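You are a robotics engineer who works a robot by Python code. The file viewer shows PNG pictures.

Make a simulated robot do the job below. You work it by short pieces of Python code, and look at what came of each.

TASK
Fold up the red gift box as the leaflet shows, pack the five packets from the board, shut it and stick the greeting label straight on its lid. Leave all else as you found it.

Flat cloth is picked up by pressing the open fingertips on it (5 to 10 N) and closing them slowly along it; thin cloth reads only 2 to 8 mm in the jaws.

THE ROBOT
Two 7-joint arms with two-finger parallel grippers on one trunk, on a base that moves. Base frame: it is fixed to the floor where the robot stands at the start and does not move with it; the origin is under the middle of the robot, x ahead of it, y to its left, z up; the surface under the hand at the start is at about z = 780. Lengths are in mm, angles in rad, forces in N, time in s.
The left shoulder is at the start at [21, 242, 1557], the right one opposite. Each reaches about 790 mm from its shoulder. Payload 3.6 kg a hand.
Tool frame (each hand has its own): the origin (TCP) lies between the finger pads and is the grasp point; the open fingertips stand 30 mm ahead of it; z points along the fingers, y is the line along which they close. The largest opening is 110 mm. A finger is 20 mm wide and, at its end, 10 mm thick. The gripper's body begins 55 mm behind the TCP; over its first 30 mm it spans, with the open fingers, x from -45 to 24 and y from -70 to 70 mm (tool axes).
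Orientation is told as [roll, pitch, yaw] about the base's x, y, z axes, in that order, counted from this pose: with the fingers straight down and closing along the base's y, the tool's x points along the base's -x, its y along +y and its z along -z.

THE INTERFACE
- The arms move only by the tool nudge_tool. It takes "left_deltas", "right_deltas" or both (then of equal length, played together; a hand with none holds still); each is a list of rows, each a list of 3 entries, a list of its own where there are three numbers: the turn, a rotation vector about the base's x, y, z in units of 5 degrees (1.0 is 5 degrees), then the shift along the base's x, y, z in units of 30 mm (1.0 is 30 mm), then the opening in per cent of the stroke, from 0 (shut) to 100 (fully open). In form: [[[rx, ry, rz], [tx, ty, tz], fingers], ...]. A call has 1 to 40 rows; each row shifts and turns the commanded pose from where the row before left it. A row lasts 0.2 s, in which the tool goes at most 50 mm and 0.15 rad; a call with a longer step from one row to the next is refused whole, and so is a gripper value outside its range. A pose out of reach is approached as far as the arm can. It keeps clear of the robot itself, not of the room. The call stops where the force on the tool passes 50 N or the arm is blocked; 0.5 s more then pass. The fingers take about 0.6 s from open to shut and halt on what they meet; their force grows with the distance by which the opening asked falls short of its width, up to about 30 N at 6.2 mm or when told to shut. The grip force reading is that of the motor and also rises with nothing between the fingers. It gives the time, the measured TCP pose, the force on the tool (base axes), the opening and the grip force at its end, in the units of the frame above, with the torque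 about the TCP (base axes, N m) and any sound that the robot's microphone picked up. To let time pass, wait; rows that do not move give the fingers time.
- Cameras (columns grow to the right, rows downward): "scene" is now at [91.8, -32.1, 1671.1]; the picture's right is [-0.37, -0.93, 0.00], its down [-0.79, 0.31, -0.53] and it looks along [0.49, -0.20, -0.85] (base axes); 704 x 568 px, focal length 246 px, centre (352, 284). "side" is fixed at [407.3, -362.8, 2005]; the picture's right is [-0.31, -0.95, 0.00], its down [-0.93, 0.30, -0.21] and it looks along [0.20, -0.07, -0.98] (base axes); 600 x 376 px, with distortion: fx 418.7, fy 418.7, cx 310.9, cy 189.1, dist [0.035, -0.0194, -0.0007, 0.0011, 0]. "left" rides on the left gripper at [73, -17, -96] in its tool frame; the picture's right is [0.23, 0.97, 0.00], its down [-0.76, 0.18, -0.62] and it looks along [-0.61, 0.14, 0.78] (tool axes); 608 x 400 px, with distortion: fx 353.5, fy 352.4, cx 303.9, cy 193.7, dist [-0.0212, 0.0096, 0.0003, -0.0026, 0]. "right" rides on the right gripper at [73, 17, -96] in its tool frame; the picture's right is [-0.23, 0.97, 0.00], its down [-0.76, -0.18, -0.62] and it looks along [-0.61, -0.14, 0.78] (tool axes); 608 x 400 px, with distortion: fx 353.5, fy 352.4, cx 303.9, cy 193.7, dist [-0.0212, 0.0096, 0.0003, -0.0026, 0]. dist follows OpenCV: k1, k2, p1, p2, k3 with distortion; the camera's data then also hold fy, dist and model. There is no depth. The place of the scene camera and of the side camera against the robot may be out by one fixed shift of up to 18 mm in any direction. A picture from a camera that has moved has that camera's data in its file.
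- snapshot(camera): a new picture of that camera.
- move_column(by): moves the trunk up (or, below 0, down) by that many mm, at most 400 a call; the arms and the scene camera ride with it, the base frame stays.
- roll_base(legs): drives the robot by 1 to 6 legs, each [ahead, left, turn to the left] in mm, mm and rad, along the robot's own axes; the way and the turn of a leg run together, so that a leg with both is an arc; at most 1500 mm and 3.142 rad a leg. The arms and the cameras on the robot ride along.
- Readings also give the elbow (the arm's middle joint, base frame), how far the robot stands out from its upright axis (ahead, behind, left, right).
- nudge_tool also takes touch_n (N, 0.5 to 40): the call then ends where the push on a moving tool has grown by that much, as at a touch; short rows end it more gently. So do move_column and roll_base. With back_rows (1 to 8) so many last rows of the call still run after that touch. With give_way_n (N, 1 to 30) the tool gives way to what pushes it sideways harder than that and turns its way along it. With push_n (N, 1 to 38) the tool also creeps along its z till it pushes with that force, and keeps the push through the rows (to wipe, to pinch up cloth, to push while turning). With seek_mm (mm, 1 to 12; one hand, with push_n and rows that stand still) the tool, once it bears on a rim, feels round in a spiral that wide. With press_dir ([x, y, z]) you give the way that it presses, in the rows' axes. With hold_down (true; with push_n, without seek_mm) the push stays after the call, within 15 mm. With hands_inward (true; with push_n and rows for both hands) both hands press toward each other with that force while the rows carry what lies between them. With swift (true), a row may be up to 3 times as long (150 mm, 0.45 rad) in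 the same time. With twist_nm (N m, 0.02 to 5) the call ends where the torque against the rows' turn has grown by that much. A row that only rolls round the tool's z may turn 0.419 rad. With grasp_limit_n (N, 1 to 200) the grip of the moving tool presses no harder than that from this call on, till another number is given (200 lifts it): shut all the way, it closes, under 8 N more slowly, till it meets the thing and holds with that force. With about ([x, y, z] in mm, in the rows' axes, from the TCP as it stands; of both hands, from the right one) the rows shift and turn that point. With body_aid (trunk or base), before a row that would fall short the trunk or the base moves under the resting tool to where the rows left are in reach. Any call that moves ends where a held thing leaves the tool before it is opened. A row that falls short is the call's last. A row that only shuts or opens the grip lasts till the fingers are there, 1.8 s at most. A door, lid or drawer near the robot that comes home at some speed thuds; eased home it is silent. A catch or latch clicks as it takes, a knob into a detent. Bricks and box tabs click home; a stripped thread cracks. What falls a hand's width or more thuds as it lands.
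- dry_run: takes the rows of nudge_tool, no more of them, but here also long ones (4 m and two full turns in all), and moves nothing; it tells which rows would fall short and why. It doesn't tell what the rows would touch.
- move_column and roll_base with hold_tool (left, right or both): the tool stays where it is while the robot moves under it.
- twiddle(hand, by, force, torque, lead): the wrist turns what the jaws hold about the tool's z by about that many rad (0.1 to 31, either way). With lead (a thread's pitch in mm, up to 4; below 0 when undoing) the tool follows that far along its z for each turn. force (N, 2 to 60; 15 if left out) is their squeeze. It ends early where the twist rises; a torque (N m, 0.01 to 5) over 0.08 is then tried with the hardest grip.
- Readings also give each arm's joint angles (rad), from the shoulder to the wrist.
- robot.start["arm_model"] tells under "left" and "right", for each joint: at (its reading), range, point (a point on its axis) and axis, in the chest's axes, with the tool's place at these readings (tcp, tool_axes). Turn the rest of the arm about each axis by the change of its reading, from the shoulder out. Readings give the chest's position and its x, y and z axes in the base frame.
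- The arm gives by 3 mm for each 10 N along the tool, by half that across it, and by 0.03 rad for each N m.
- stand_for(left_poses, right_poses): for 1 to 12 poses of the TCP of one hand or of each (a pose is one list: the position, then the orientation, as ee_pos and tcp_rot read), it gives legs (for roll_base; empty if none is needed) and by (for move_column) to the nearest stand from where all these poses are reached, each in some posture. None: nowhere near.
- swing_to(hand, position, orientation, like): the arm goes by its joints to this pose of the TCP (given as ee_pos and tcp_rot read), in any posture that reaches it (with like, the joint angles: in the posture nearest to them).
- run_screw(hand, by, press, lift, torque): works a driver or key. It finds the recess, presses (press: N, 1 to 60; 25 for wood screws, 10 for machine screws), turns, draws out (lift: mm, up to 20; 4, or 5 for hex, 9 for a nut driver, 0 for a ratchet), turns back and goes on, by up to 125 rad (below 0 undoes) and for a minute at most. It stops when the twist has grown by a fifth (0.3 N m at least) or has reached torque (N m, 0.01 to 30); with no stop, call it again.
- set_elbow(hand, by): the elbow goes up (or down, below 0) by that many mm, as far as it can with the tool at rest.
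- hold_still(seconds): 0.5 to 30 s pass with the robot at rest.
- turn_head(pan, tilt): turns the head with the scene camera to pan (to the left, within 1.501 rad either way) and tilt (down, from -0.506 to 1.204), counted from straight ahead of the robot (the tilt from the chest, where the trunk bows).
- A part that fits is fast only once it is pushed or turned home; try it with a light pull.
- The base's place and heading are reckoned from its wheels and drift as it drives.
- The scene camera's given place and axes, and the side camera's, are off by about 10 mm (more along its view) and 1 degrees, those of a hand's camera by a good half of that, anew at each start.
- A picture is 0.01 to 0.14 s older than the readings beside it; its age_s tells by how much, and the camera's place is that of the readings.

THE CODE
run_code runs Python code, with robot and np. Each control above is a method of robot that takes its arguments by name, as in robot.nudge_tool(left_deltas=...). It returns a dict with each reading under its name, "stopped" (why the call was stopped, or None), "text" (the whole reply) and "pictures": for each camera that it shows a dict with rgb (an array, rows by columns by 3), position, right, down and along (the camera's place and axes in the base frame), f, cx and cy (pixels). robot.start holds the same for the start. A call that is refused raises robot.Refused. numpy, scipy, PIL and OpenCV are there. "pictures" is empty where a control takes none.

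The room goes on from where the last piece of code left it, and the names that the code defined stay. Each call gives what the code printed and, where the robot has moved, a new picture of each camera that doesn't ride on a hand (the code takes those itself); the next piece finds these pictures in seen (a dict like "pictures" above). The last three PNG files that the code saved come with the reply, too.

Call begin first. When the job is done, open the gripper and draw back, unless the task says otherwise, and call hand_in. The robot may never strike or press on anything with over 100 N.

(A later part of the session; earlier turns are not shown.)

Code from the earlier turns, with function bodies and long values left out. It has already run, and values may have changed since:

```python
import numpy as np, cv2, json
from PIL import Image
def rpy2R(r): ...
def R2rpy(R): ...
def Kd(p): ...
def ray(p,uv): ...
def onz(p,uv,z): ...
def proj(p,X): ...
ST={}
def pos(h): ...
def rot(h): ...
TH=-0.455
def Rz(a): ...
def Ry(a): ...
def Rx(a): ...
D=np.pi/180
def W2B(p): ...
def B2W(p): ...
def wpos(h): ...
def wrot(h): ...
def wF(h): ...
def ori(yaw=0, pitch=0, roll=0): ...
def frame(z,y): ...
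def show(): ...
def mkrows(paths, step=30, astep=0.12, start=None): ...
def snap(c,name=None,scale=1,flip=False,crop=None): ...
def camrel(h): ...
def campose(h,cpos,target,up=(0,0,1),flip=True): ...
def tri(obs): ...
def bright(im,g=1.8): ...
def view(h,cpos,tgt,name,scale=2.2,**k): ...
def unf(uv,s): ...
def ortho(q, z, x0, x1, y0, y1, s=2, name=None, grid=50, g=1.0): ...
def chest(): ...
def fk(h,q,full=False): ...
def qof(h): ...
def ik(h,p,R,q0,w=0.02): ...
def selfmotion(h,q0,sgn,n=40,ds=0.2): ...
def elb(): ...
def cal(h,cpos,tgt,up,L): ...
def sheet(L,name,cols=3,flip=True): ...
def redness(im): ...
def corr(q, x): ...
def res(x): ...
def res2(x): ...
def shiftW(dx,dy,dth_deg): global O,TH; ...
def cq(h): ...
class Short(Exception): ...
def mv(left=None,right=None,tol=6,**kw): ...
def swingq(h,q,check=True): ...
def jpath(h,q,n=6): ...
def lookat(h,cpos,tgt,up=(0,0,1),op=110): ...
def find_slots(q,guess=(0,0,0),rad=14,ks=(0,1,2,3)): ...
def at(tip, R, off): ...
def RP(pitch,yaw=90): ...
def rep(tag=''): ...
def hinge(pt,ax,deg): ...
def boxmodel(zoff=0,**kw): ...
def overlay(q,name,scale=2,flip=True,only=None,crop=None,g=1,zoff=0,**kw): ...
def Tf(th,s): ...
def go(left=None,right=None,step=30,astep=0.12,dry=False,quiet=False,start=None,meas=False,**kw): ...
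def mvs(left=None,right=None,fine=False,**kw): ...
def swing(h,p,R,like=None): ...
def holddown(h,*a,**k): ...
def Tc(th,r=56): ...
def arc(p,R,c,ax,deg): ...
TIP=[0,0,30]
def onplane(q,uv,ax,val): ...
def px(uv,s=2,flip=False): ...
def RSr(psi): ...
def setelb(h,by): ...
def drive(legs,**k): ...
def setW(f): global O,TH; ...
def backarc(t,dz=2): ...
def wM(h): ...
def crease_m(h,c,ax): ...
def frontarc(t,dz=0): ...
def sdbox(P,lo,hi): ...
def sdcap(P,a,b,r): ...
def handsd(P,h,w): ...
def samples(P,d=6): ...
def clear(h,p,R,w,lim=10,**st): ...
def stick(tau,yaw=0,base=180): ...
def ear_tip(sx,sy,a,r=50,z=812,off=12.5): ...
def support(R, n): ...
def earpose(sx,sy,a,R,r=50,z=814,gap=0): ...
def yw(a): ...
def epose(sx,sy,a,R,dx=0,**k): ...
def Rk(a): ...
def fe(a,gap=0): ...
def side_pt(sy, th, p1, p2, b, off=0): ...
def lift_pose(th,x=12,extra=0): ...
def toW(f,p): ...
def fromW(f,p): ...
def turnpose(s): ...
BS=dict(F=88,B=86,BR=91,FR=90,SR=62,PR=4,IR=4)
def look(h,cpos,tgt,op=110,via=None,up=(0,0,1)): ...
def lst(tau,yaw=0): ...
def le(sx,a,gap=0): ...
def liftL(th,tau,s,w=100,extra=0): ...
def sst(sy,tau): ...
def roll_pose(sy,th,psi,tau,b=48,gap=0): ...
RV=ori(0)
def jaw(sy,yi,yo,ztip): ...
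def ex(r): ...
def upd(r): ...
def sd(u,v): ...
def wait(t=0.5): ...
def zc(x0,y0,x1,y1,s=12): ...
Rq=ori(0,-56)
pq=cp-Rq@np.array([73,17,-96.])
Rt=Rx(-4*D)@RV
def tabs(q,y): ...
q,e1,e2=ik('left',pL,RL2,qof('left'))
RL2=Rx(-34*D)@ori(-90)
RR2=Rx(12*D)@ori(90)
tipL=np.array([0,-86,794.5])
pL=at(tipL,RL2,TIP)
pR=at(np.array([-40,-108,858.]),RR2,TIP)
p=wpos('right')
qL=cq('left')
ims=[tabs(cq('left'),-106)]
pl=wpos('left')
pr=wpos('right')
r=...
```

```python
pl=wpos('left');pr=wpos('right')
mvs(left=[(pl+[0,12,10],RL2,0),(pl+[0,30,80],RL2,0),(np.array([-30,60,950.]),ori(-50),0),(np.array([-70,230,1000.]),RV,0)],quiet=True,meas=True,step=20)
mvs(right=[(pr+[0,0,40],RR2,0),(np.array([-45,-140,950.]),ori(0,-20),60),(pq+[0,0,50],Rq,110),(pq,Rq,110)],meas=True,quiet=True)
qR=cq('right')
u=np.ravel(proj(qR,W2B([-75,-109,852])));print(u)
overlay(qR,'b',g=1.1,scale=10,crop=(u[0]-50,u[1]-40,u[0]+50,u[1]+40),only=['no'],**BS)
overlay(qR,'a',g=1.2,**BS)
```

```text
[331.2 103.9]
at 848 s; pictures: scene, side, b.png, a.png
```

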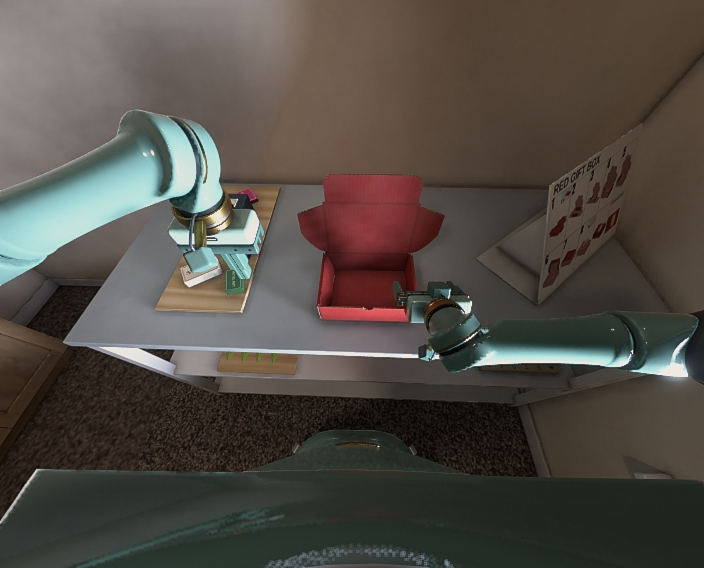

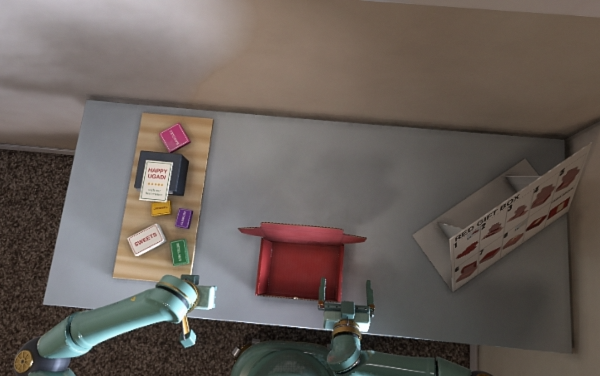

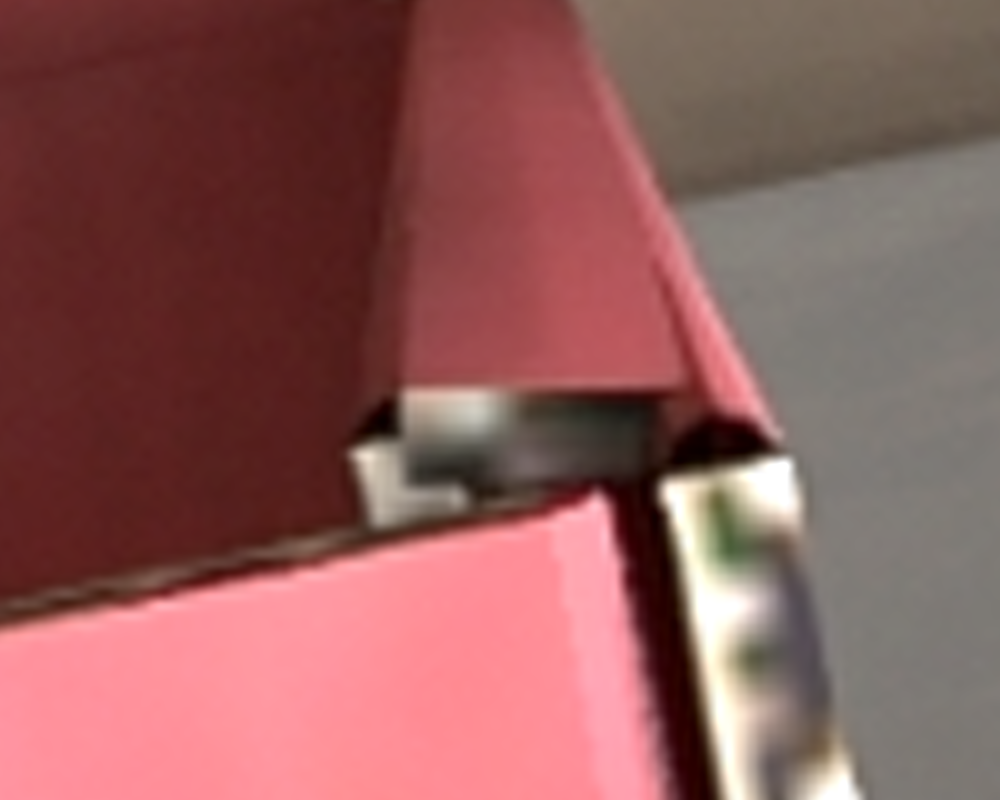

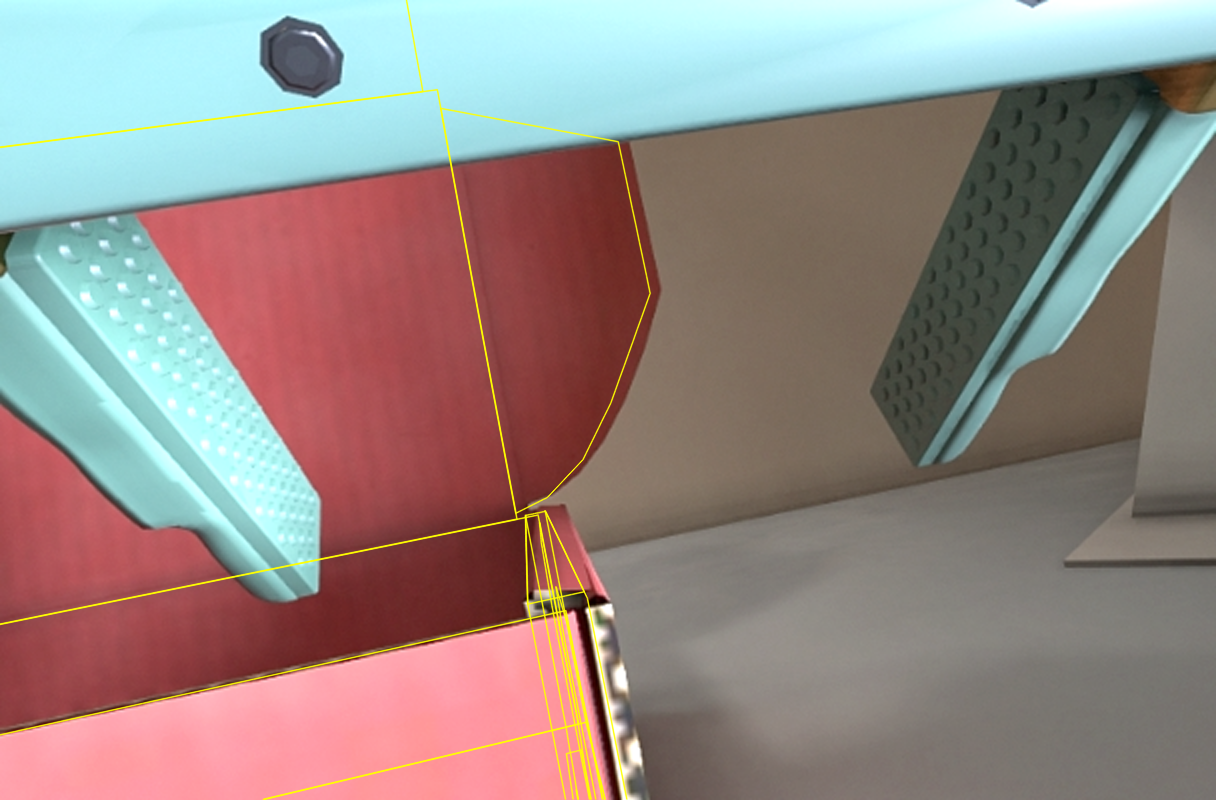

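```python
shiftW(3,-2.8,-1.75)
mvs(right=[(pq+[0,0,60],Rq,60),(np.array([0,-102,930.]),ori(30),0),(np.array([0,-101,892.]),ori(90),0)],meas=True,quiet=True,fine=True)
qR=cq('right');overlay(qR,'a',g=1.2,**BS)
r=go(right=[(np.array([0,-101,876.]),ori(90),0)],step=1.2,touch_n=3,quiet=True);wait();rep()
p=wpos('right')
for dz in(1,2,4,6,8,10):
    r=go(right=[(p-[0,0,dz],ori(90),0)],step=1,quiet=True);wait(.5);print(dz,wpos('right'),wF('right'))
    if wF('right')[2]>20: break
mvs(right=[(np.array([0,-101,900.]),ori(90),0)],quiet=True)
```

```text
L [ -80.3  232.2 1001. ] [ 0.4 -0.5 -0.7] R [ -1.1 -99.3 882.1] [0.3 0.3 1.1] None
>>> heard: click, click
1 [ -1.8 -98.2 881.6] [-0.6 -0.5  2. ]
2 [ -1.8 -98.  881.5] [-0.7  0.7  3.6]
4 [ -1.1 -97.9 882.3] [-0.9  0.   5.8]
6 [ -1.2 -98.  882.1] [0.5 0.2 9.2]
8 [ -1.2 -97.5 882. ] [ 0.5  0.2 13.7]
10 [ -1.5 -98.6 881.3] [-0.6  0.8 14.9]
at 864 s; pictures: scene, side, a.png
```

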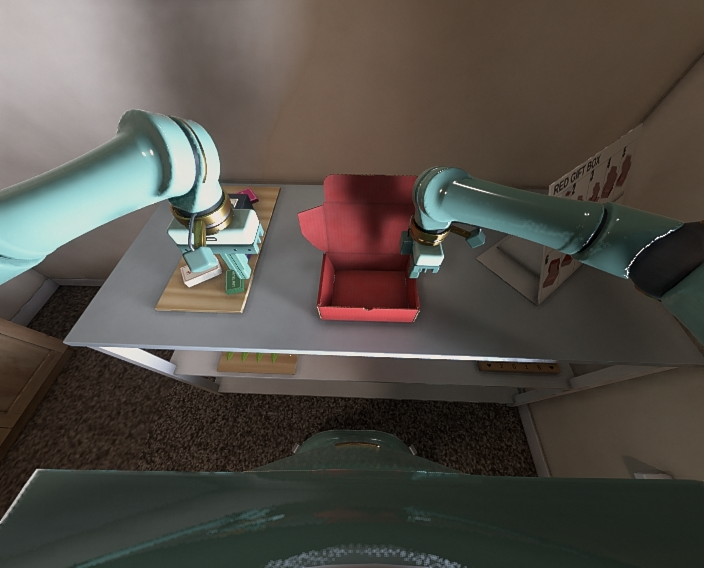

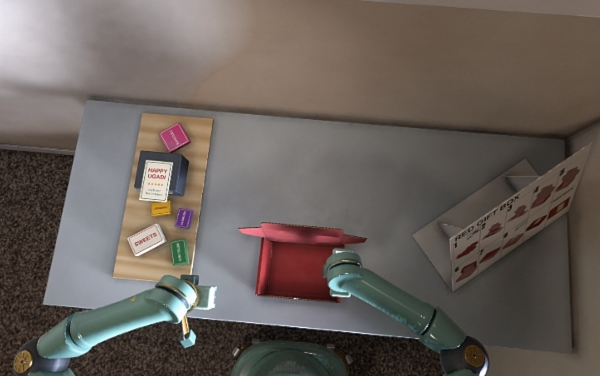

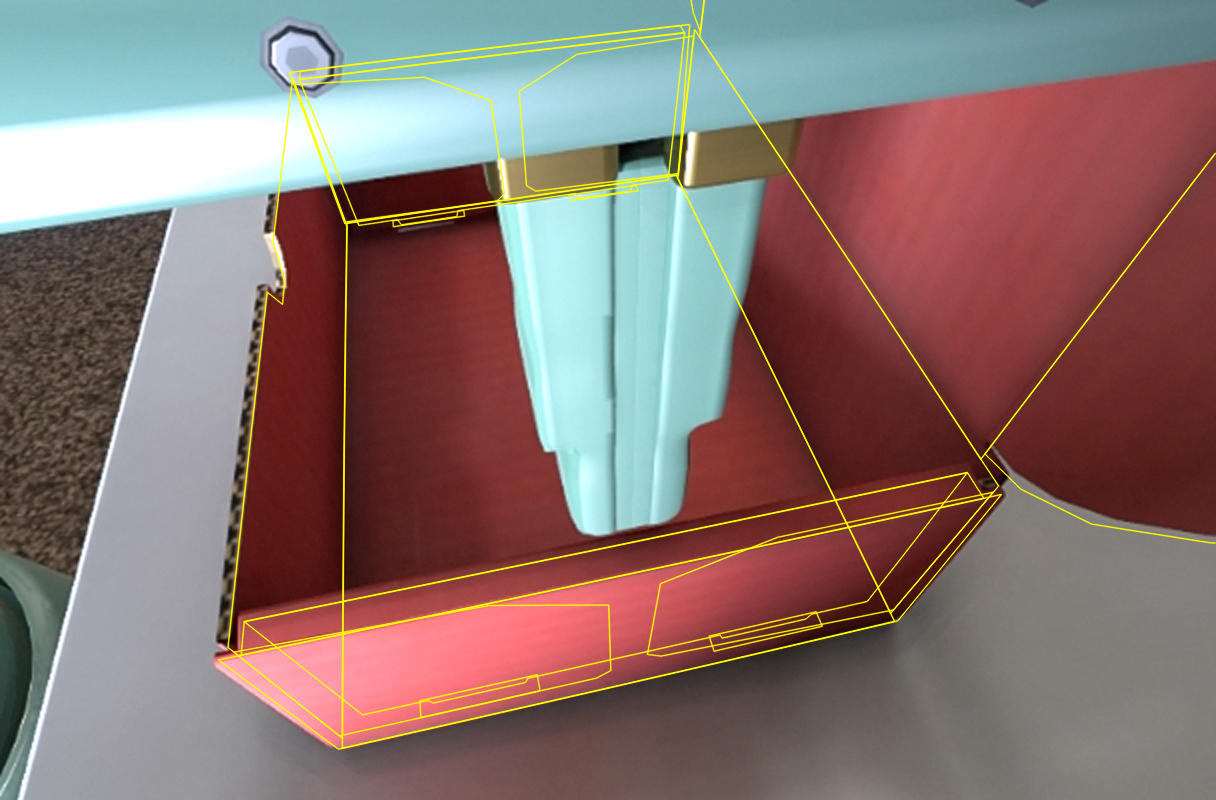

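```python
Rp=ori(90)
mvs(right=[(np.array([0,-105,888.]),Rp,0)],quiet=True,fine=True)
for k in range(2):
    print('press',k)
    for z in(884,883,882,881,880,878,876):
        go(right=[(np.array([0,-105,z]),Rp,0)],step=1,quiet=True);r=wait(.5);print(z,wpos('right'),np.round(Rz(-TH)@np.array(r['right_mean force']),1))
    mvs(right=[(np.array([0,-105,888.]),Rp,0)],quiet=True,step=2)
```

```text
press 0
884 [  -2.3 -106.3  881.9] [0.  0.6 0.2]
883 [  -1.8 -106.6  881.5] [0.1 1.1 2.8]
882 [  -1.8 -106.6  881.4] [-1.6 -0.1  3.4]
881 [  -0.1 -105.4  881.5] [-1.6 -0.4  6.2]
880 [  -0.2 -105.1  881.4] [-1.8 -0.6  8.3]
878 [  -1.  -104.2  880.2] [-2.5  0.1 12.5]
876 [  -1.1 -104.1  880.2] [-0.5 -1.4 14.8]
press 1
884 [  -0.6 -106.5  882.6] [-0.  -0.1  0.2]
883 [   0.  -108.1  881.9] [0.  0.3 0.5]
882 [   0.3 -108.   881.7] [-0.5 -0.5  3.4]
881 [   0.4 -107.6  881.6] [-1.8 -0.   5.8]
880 [   0.4 -107.6  881.6] [-1.5 -0.8  5.1]
878 [   0.7 -104.7  880.7] [-2.8 -1.7 10.4]
876 [   0.7 -104.8  880.6] [-2.9 -0.6 14. ]
at 885 s; pictures: scene, side
```

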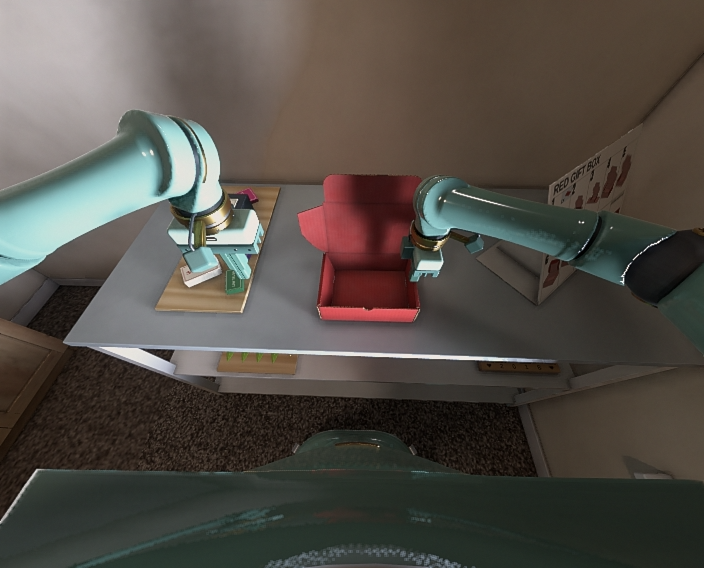

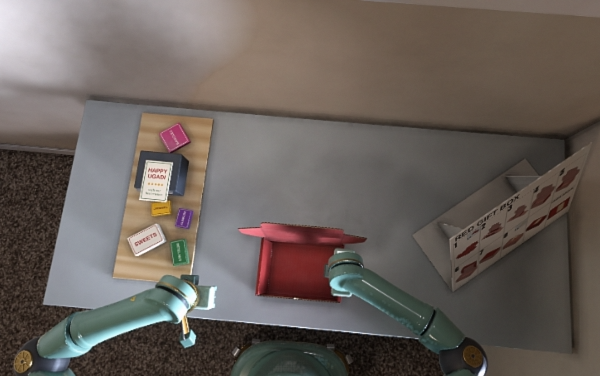

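```python
mvs(right=[(np.array([0,-105,930.]),Rp,0),(np.array([-70,-220,1000.]),RV,0)],quiet=True,meas=True)
pq2=pq*[1,-1,1]
def prof(h,name):
    q=cq(h);sy=1 if h=='left' else -1
    u=np.ravel(proj(q,W2B([-75,sy*109,852])))
    overlay(q,name,g=1.1,scale=8,crop=(u[0]-60,u[1]-40,u[0]+60,u[1]+40),only=['no'],**BS);return q
mvs(left=[(pq2+[0,30,60],Rq,110),(pq2,Rq,110)],meas=True);elb()
qL=prof('left','b');overlay(qL,'a',g=1.2,**BS)
```

```text
l [-45.6 125.6 885.2] rpy [  0.2 -56.   -0.2] F [0.4 1.6 0.4] M [0.0, 0.0, 0.0] op 110.0 gf 0.1
r [ -72.9 -218.9  999.5] rpy [0.3 0.4 0.1] F [-0.3 -0.3  0.5] M [0.02, 0.04, 0.03] op 0.2 gf 22.3
stopped None t 893.0
left [0.77, 0.57, -1.43, 2.11, 0.31, -1.8, 2.02] [-261.9  408.7  996.8]
right [1.66, 1.0, -1.63, 2.1, 2.09, -1.82, 1.69] [-223.6 -465.  1211.3]
Traceback (most recent call last):
  File "code135", line 8, in <module>
    qL=prof('left','b');overlay(qL,'a',g=1.2,**BS)
  File "code135", line 6, in prof
    overlay(q,name,g=1.1,scale=8,crop=(u[0]-60,u[1]-40,u[0]+60,u[1]+40),only=['no'],**BS);return q
    ~~~~~~~^^^^^^^^^^^^^^^^^^^^^^^^^^^^^^^^^^^^^^^^^^^^^^^^^^^^^^^^^^^^^^^^^^^^^^^^^^^^^^
  File "code39", line 38, in overlay
    if name: Image.fromarray(np.ascontiguousarray(im)).save(name+'.png')
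             ~~~~~~~~~~~~~~~~~~~~~~~~~~~~~~~~~~~~~~~~~~~~~~^^^^^^^^^^^^^
ValueError: cannot write empty image
at 893 s; pictures: scene, side
```

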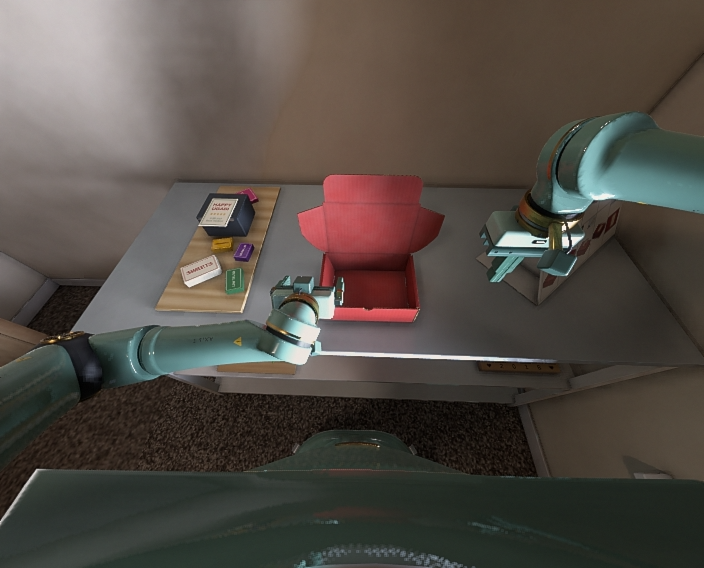

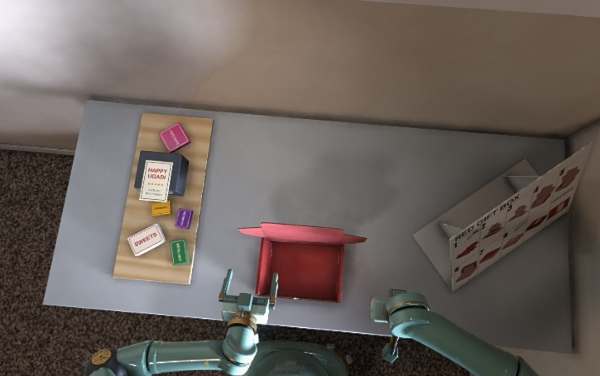

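```python
def prof(h,name):
    q=cq(h);sy=1 if h=='left' else -1
    u=np.ravel(proj(q,W2B([-75,sy*109,852])));print(u);u[1]=max(u[1],41)
    overlay(q,name,g=1.1,scale=8,crop=(u[0]-60,u[1]-40,u[0]+60,u[1]+40),only=['no'],**BS);return q
pq2=pq*[1,-1,1]+[-14,0,-6]
mvs(left=[(pq2,Rq,110)],meas=True,quiet=True)
qL=prof('left','b');overlay(qL,'a',g=1.2,**BS)
```

```text
[241.   68.9]
at 894 s; pictures: scene, side, b.png, a.png
```

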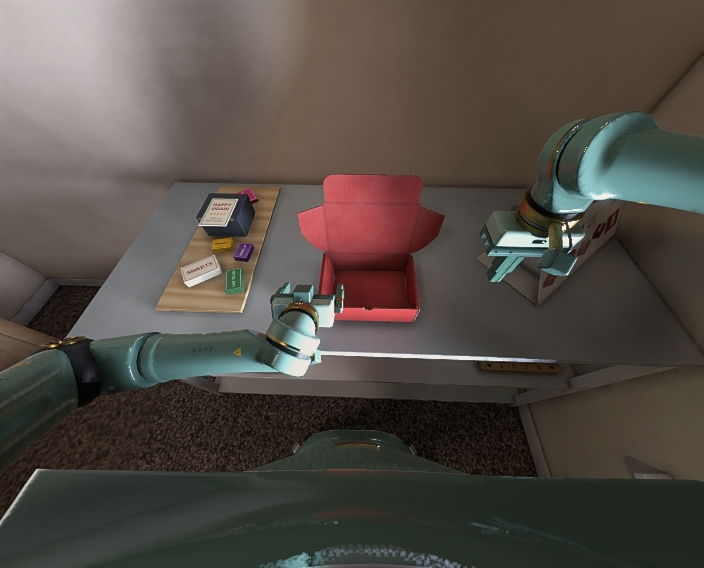

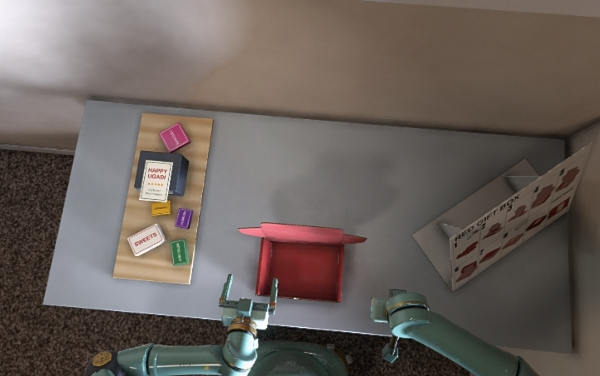

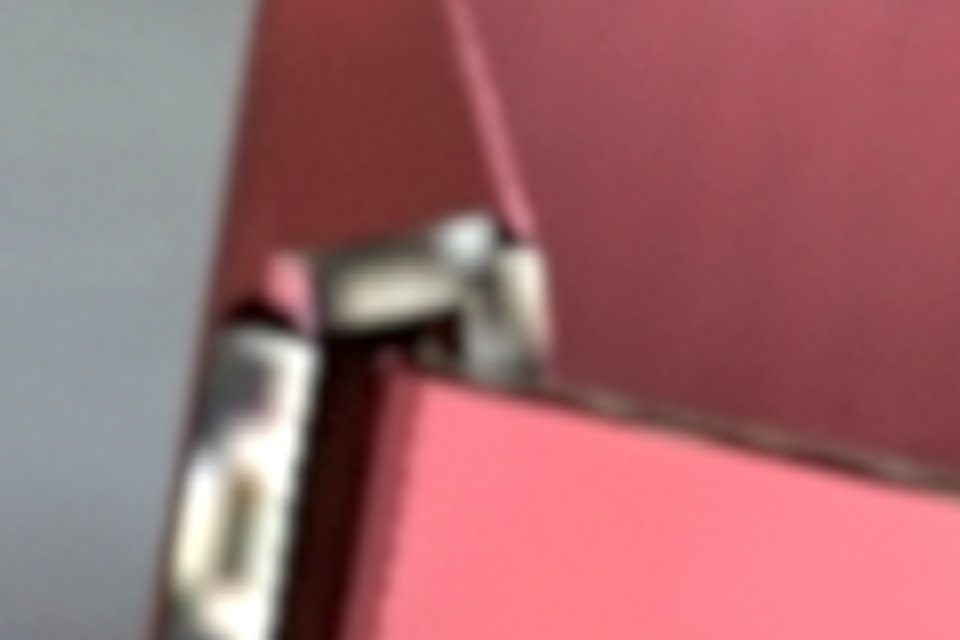

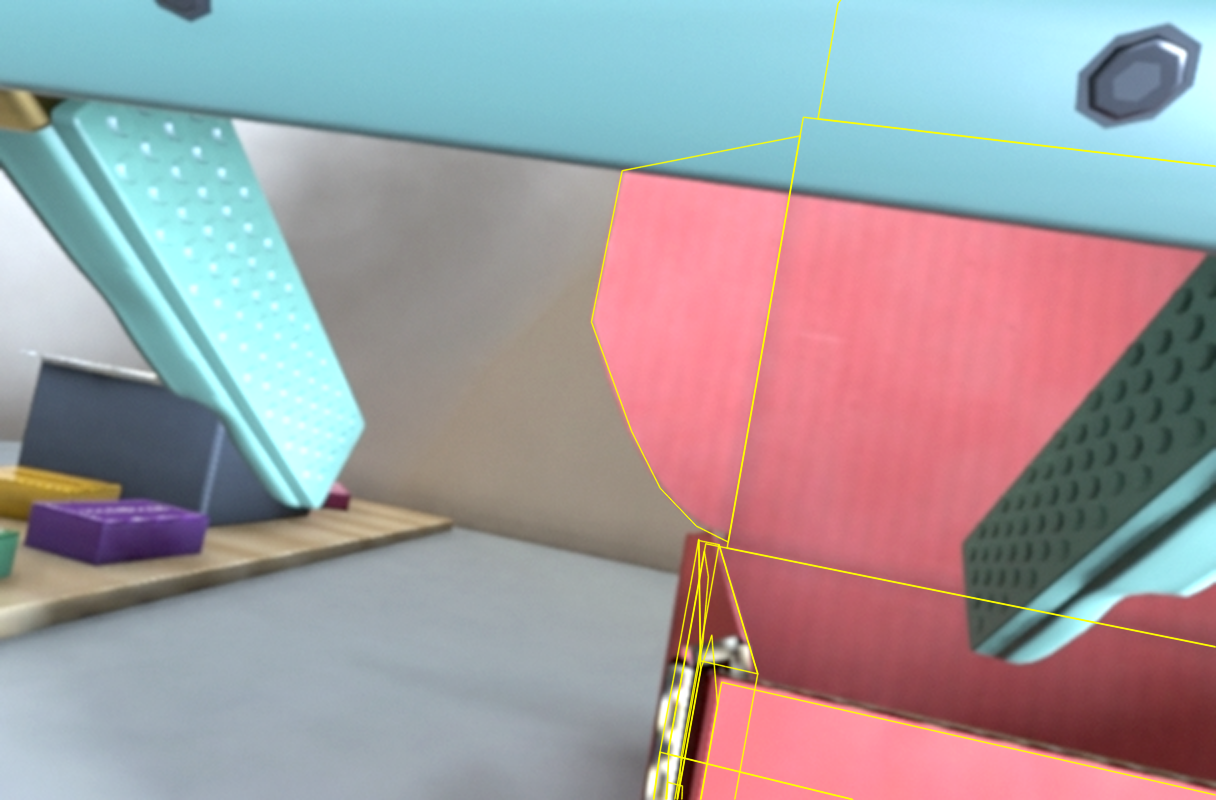

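```python
shiftW(0,1.2,0)
RtL=Rx(4*D)@RV
mvs(left=[(pq2+[0,0,70],Rq,60),(np.array([0,108,930.]),RV,34),(np.array([0,105,897.]),RtL,34)],meas=True,quiet=True,fine=True)
r=go(left=[(np.array([0,110.5,819.5]),RtL,34)],step=8,touch_n=5,quiet=True);print(ex(r));wait();rep()
p=np.array([0,111.,820])
for w in(18,13,10,5,10,13,22):
    r=go(left=[(p,RtL,w)],quiet=True,meas=(w==18));wait(1)
    print(w,ex(r),wpos('left'),wF('left'),wM('left'),ST['left_opening'],ST['left_grip_force'])
mvs(left=[(np.array([0,105,897.]),RtL,22)],quiet=True,step=15)
mvs(left=[(np.array([0,105,890.]),RV,0)],quiet=True,fine=True)
for z in(885,884,883,882,881,880,878,876):
    go(left=[(np.array([0,105,z]),RV,0)],step=1,quiet=True);r=wait(.5);print(z,wpos('left'),np.round(Rz(-TH)@np.array(r['left_mean force']),1))
mvs(left=[(np.array([0,105,890.]),RV,0)],quiet=True,step=2)
```

```text
[]
 L [  1.9 109.2 819.6] [ 0.6 -0.6 -0.1] R [ -72.9 -220.1  999.5] [0.2 0.2 0. ] None
18 [] [  0.1 111.8 822.4] [-0.4  0.6  0. ] [-0.1 -0.1  0. ] 18.6 2.0
13 [] [  0.1 111.9 822.4] [0.5 0.2 0.2] [-0.2 -0.  -0. ] 13.6 1.9
10 [] [  0.4 111.7 822.5] [-0.4 -0.6  1.4] [-0.4 -0.  -0. ] 11.4 7.0
5 [] [  0.5 112.1 822.9] [-0.9 -0.8  4.6] [-1.  -0.  -0.1] 9.6 19.7
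10 [] [ -0.9 112.6 820.6] [ 1.3  0.8 -0.2] [ 0.  -0.1 -0. ] 23.6 0.0
13 [] [ -0.2 111.  820.8] [0.6 0.1 0.3] [-0.1  0.   0. ] 13.7 2.0
22 [] [ -0.4 111.1 821.2] [ 0.1 -0.2  1.1] [-0. -0. -0.] 21.8 0.2
885 [  1.3 103.8 885.2] [-0.2  0.3  0.3]
884 [  1.6 103.5 883.7] [-0.1  0.4 -0.1]
883 [  0.1 103.9 883.3] [ 0.1 -0.2  0.5]
882 [  0. 104. 882.] [ 1.5 -0.2  3.1]
881 [  0.1 103.9 881.9] [ 1.8 -0.5  3.3]
880 [  0.  103.6 882.3] [-1.1 -1.3  5. ]
878 [ -0.4 104.9 880.6] [-1.  -1.3  5.6]
876 [ -0.3 104.8 880.2] [-2.1 -0.8 10.8]
at 931 s; pictures: scene, side
```

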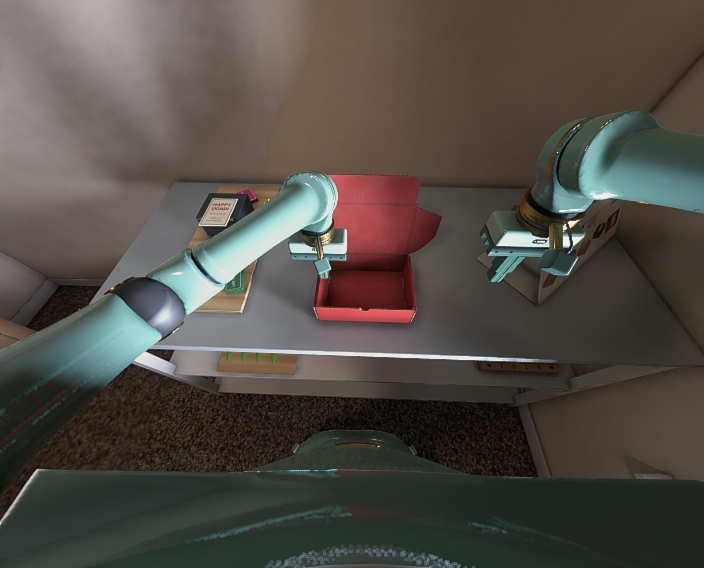

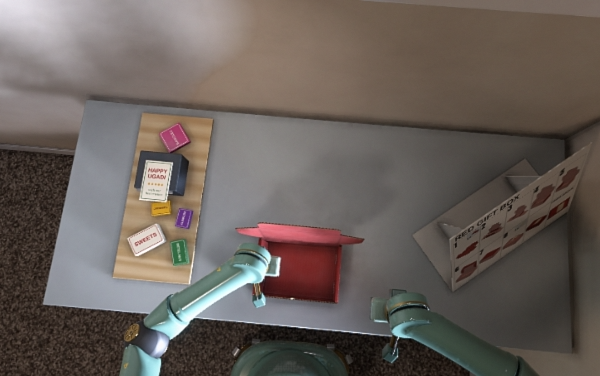

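```python
qL=cq('left');overlay(qL,'c',g=1.2,**BS)
mvs(left=[(np.array([0,110,930.]),RV,60),(pq2+[0,5,50],Rq,110),(pq2+[0,5,0],Rq,110)],meas=True,quiet=True)
qL=prof('left','b');overlay(qL,'a',g=1.2,**BS)
```

```text
[242.7  53.7]
at 935 s; pictures: scene, side, c.png, b.png, a.png
```

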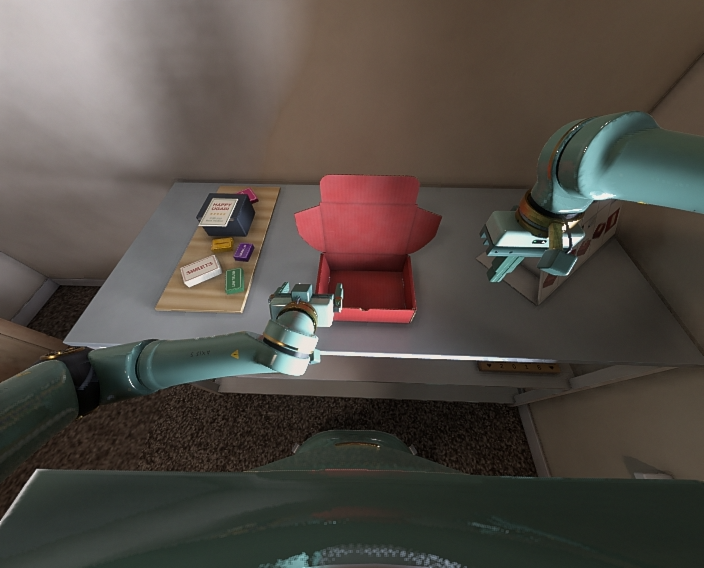

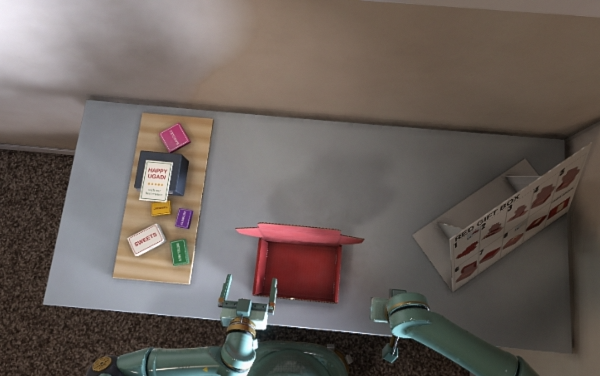

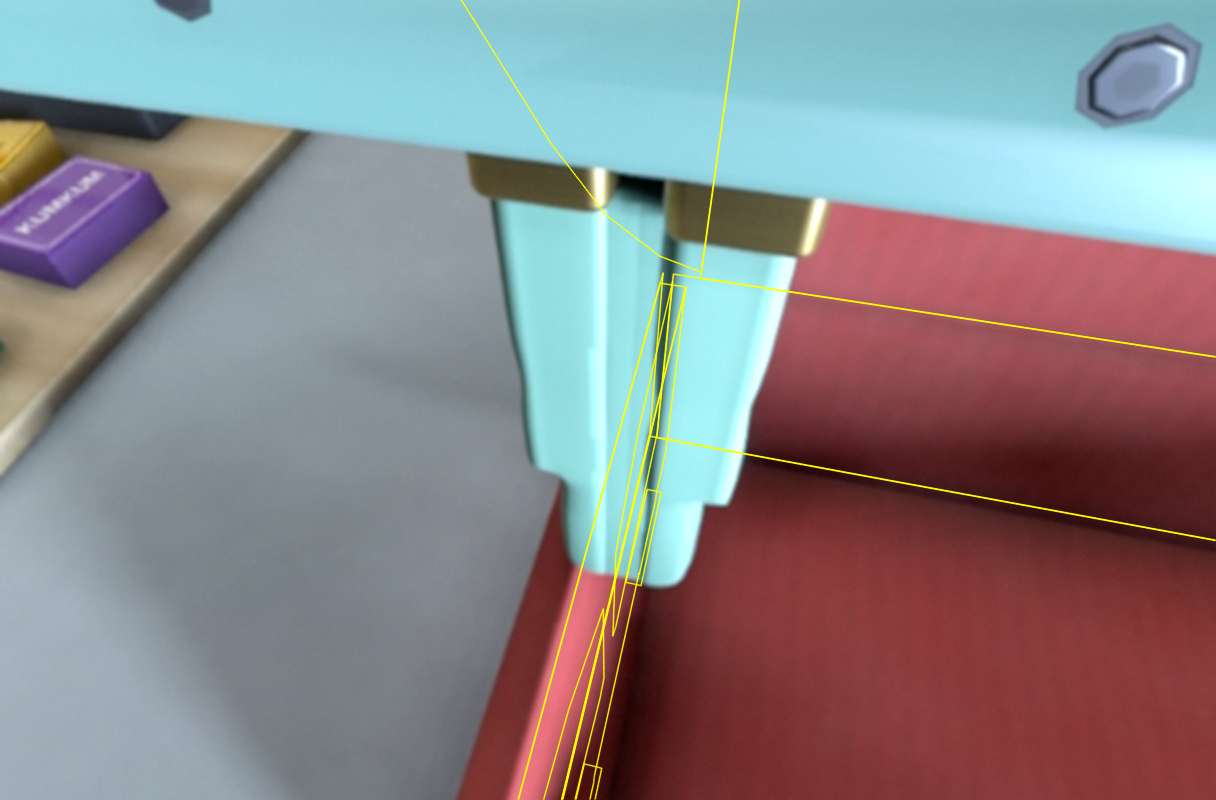

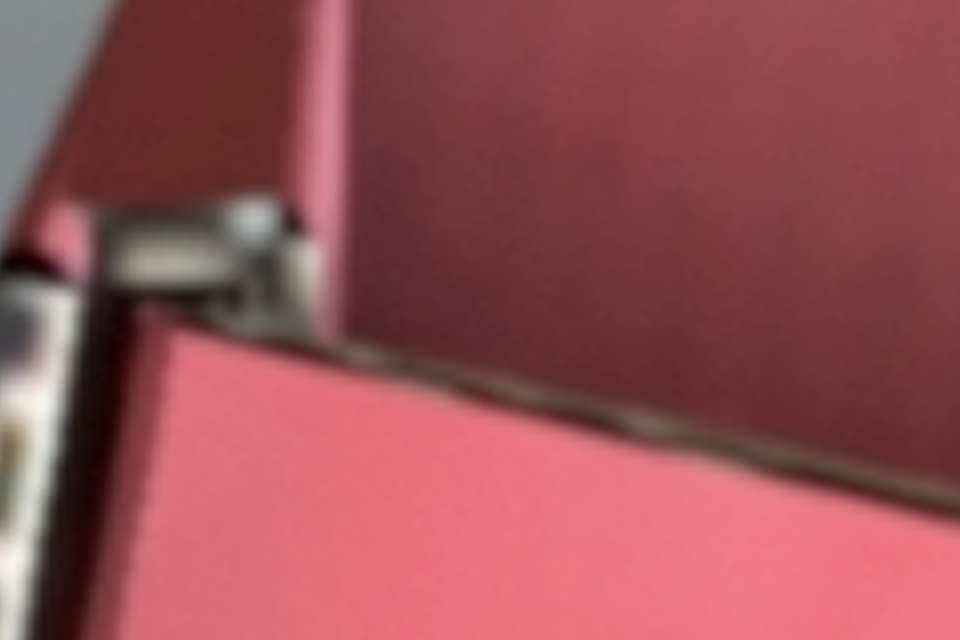

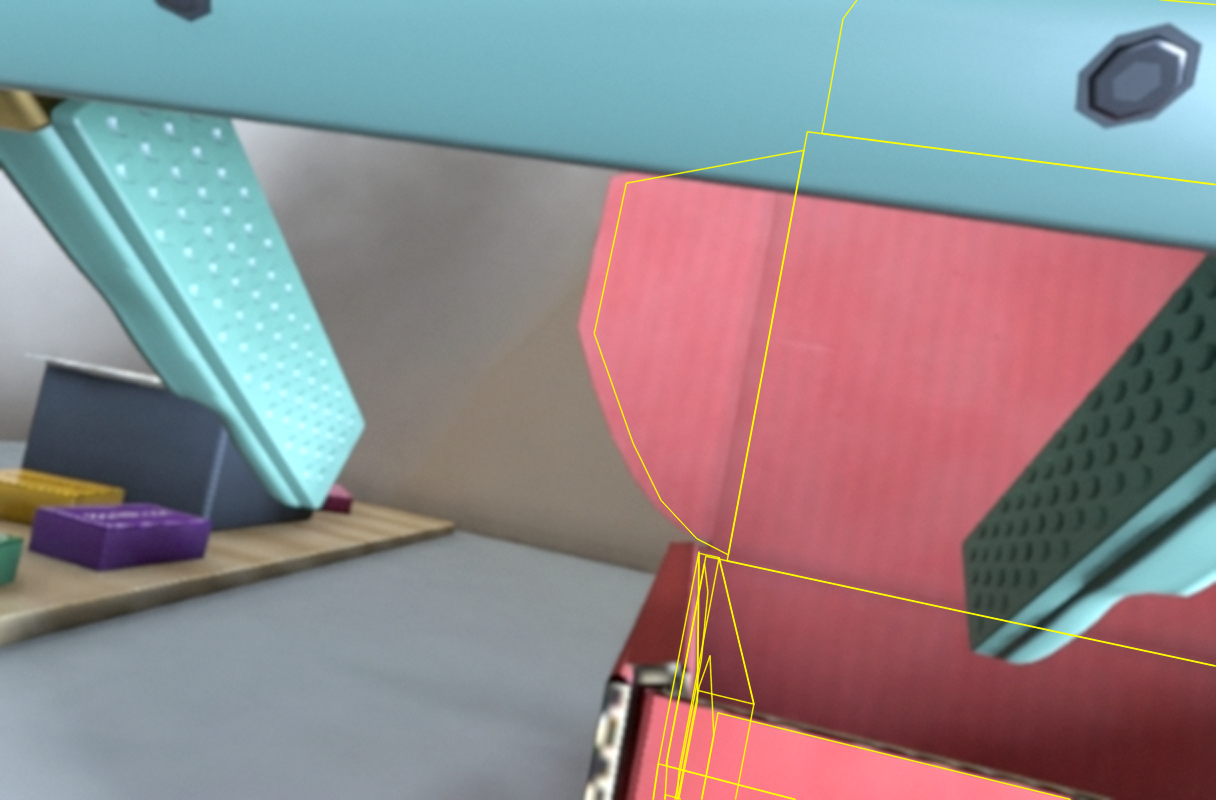

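```python
shiftW(1,8,0)
mvs(left=[(pq2+[0,0,60],Rq,60),(np.array([0,107,930.]),RV,0),(np.array([0,107,890.]),RV,0)],meas=True,quiet=True,fine=True)
qL=cq('left');overlay(qL,'c',g=1.2,**BS)
for k in range(2):
  for z in(884,883,882,881,880,878,876,874):
    go(left=[(np.array([0,107,z]),RV,0)],step=1,quiet=True);r=wait(.5);print(z,wpos('left'),np.round(Rz(-TH)@np.array(r['left_mean force']),1))
  mvs(left=[(np.array([0,107,889.]),RV,0)],quiet=True,step=2)
```

```text
884 [  1.2 105.3 884.8] [-0.3  0.1 -0.2]
883 [  0.8 105.1 883.9] [-0.2 -0.  -0.2]
882 [  0.3 106.  883.1] [ 0.4 -0.   1.4]
881 [  0.5 106.  883.1] [-0.7  0.3  1.3]
880 [  0.4 106.  882.9] [1.1 0.6 3. ]
878 [  0.4 106.  882.7] [0.7 1.  8.1]
876 [  1.1 106.5 882.4] [-0.1  1.1 12.9]
874 [  1.1 106.4 882.3] [-0.5  1.9 17.4]
884 [  0.7 107.4 885.3] [ 0.3 -0.2  0.1]
883 [ -0.  106.2 883.8] [-0.   0.4  0. ]
882 [ -0.1 106.1 883.9] [0.1 0.1 0.3]
881 [  0.8 105.8 882.8] [ 0.3 -0.1  1.4]
880 [  0.7 105.8 882.6] [1.6 0.3 3.8]
878 [ -0.5 106.6 881.9] [-1.6  1.1  8.4]
876 [ -0.5 105.3 881.8] [-4.9  3.3 14.1]
874 [ -0.6 106.  881.7] [-2.8  2.  17.6]
at 963 s; pictures: scene, side, c.png
```

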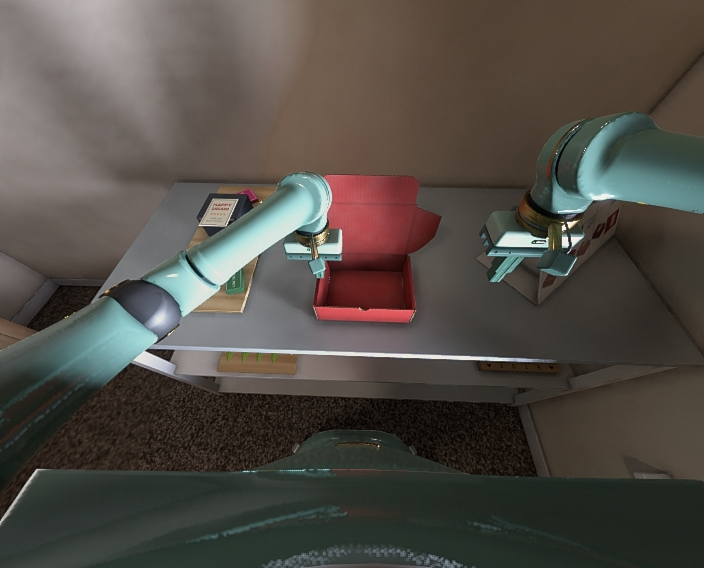

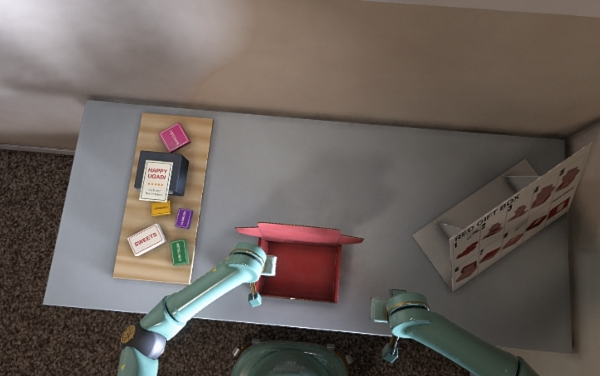

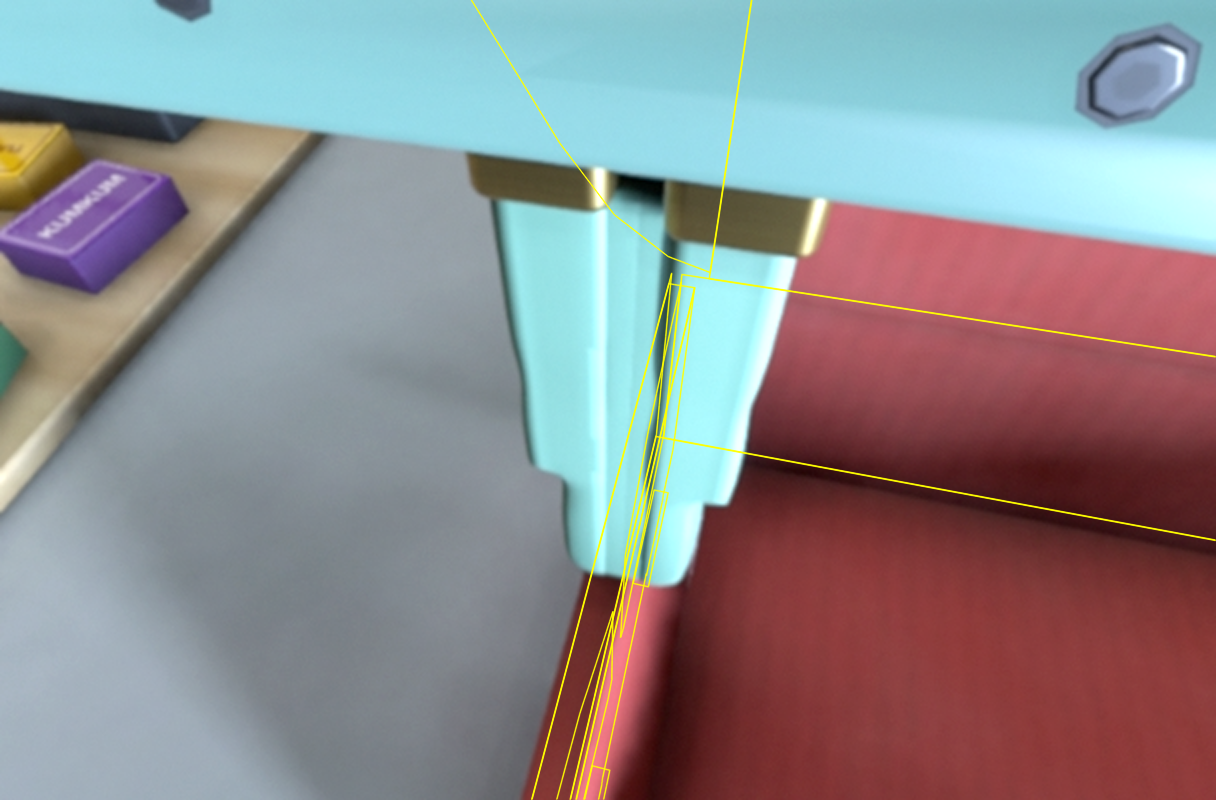

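```python
RLp=Rx(-5*D)@ori(-90);RRp=Rx(36*D)@ori(90)
pLp=at(np.array([-42,105,858.]),RLp,TIP);pRp=at(np.array([0,85,794.5]),RRp,TIP)
print(clear('right',pRp,RRp,0,lim=12,**BS))
mvs(left=[(np.array([-20,108,905.]),ori(-45),0),(pLp+[0,0,10],RLp,0),(pLp,RLp,0)],quiet=True,meas=True,fine=True)
r=go(left=[(pLp-[0,0,12],RLp,0)],step=1.5,touch_n=4,quiet=True);wait();rep()
pl=wpos('left');go(left=[(pl-[0,0,4],RLp,0)],step=1,quiet=True);wait();rep()
mvs(right=[(np.array([-40,-90,960.]),ori(50),0),(np.array([-4,-10,895.]),RRp,0),(pRp+[0,-25,35],RRp,0)],quiet=True,step=18,fine=True,meas=True);elb()
r=go(right=[(pRp,RRp,0)],step=5,touch_n=4,quiet=True);print(ex(r));wait();rep()
r=go(right=[(pRp+[0,16,0],RRp,0)],step=1.5,touch_n=3,quiet=True);print(ex(r));wait();show();elb()
qR=cq('right');overlay(qR,'a',g=1.5,only=['no'],**BS)
```

```text
['fing-floor 6', 'body-F 6', 'body-B 8', 'body-Lid 8', 'fing-IL 12']
 L [-40.8 107.6 882.4] [-0.3  0.3  2. ] R [ -74.6 -227.5 1000. ] [-0.3 -0.5  0.3] None
 L [-41.1 108.  882.1] [-1.4  0.6  8.9] R [ -74.2 -227.6 1000.2] [0.1 0.1 0.2] None
left [0.76, 0.29, -0.81, 1.73, 1.66, -2.4, 0.24] [-231.8  327.7  987. ]
right [1.02, 0.32, -1.24, 1.4, 1.65, -1.2, -0.36] [-174.2 -298.3 1035.1]
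[]
 L [-41.  108.1 882.1] [-1.6 -0.8  8.7] R [  1.   65.8 818. ] [-0.6  0.7 -0.7] None
["stopped in row 6 (right hand): the force on the tool changed by as much as was asked; the commanded pose now lies on the row's line, as far along as the tool got"]
l [-40.5 108.2 882.4] rpy [  0.2  -4.9 -89.9] F [-0.3  0.9  2.5] M [-0.01, -0.02, -0.02] op 0.0 gf 21.3
r [  0.2  71.4 818.6] rpy [  0.2 -36.   90.3] F [0.4 0.9 0.1] M [-0.05, 0.0, 0.0] op 0.2 gf 22.3
stopped None t 982.8
left [0.77, 0.29, -0.81, 1.73, 1.66, -2.4, 0.25] [-234.3  325.4  988.2]
right [0.98, 0.2, -1.25, 1.23, 1.6, -1.14, -0.45] [-178.9 -264.  1021. ]
at 983 s; pictures: scene, side, a.png
```

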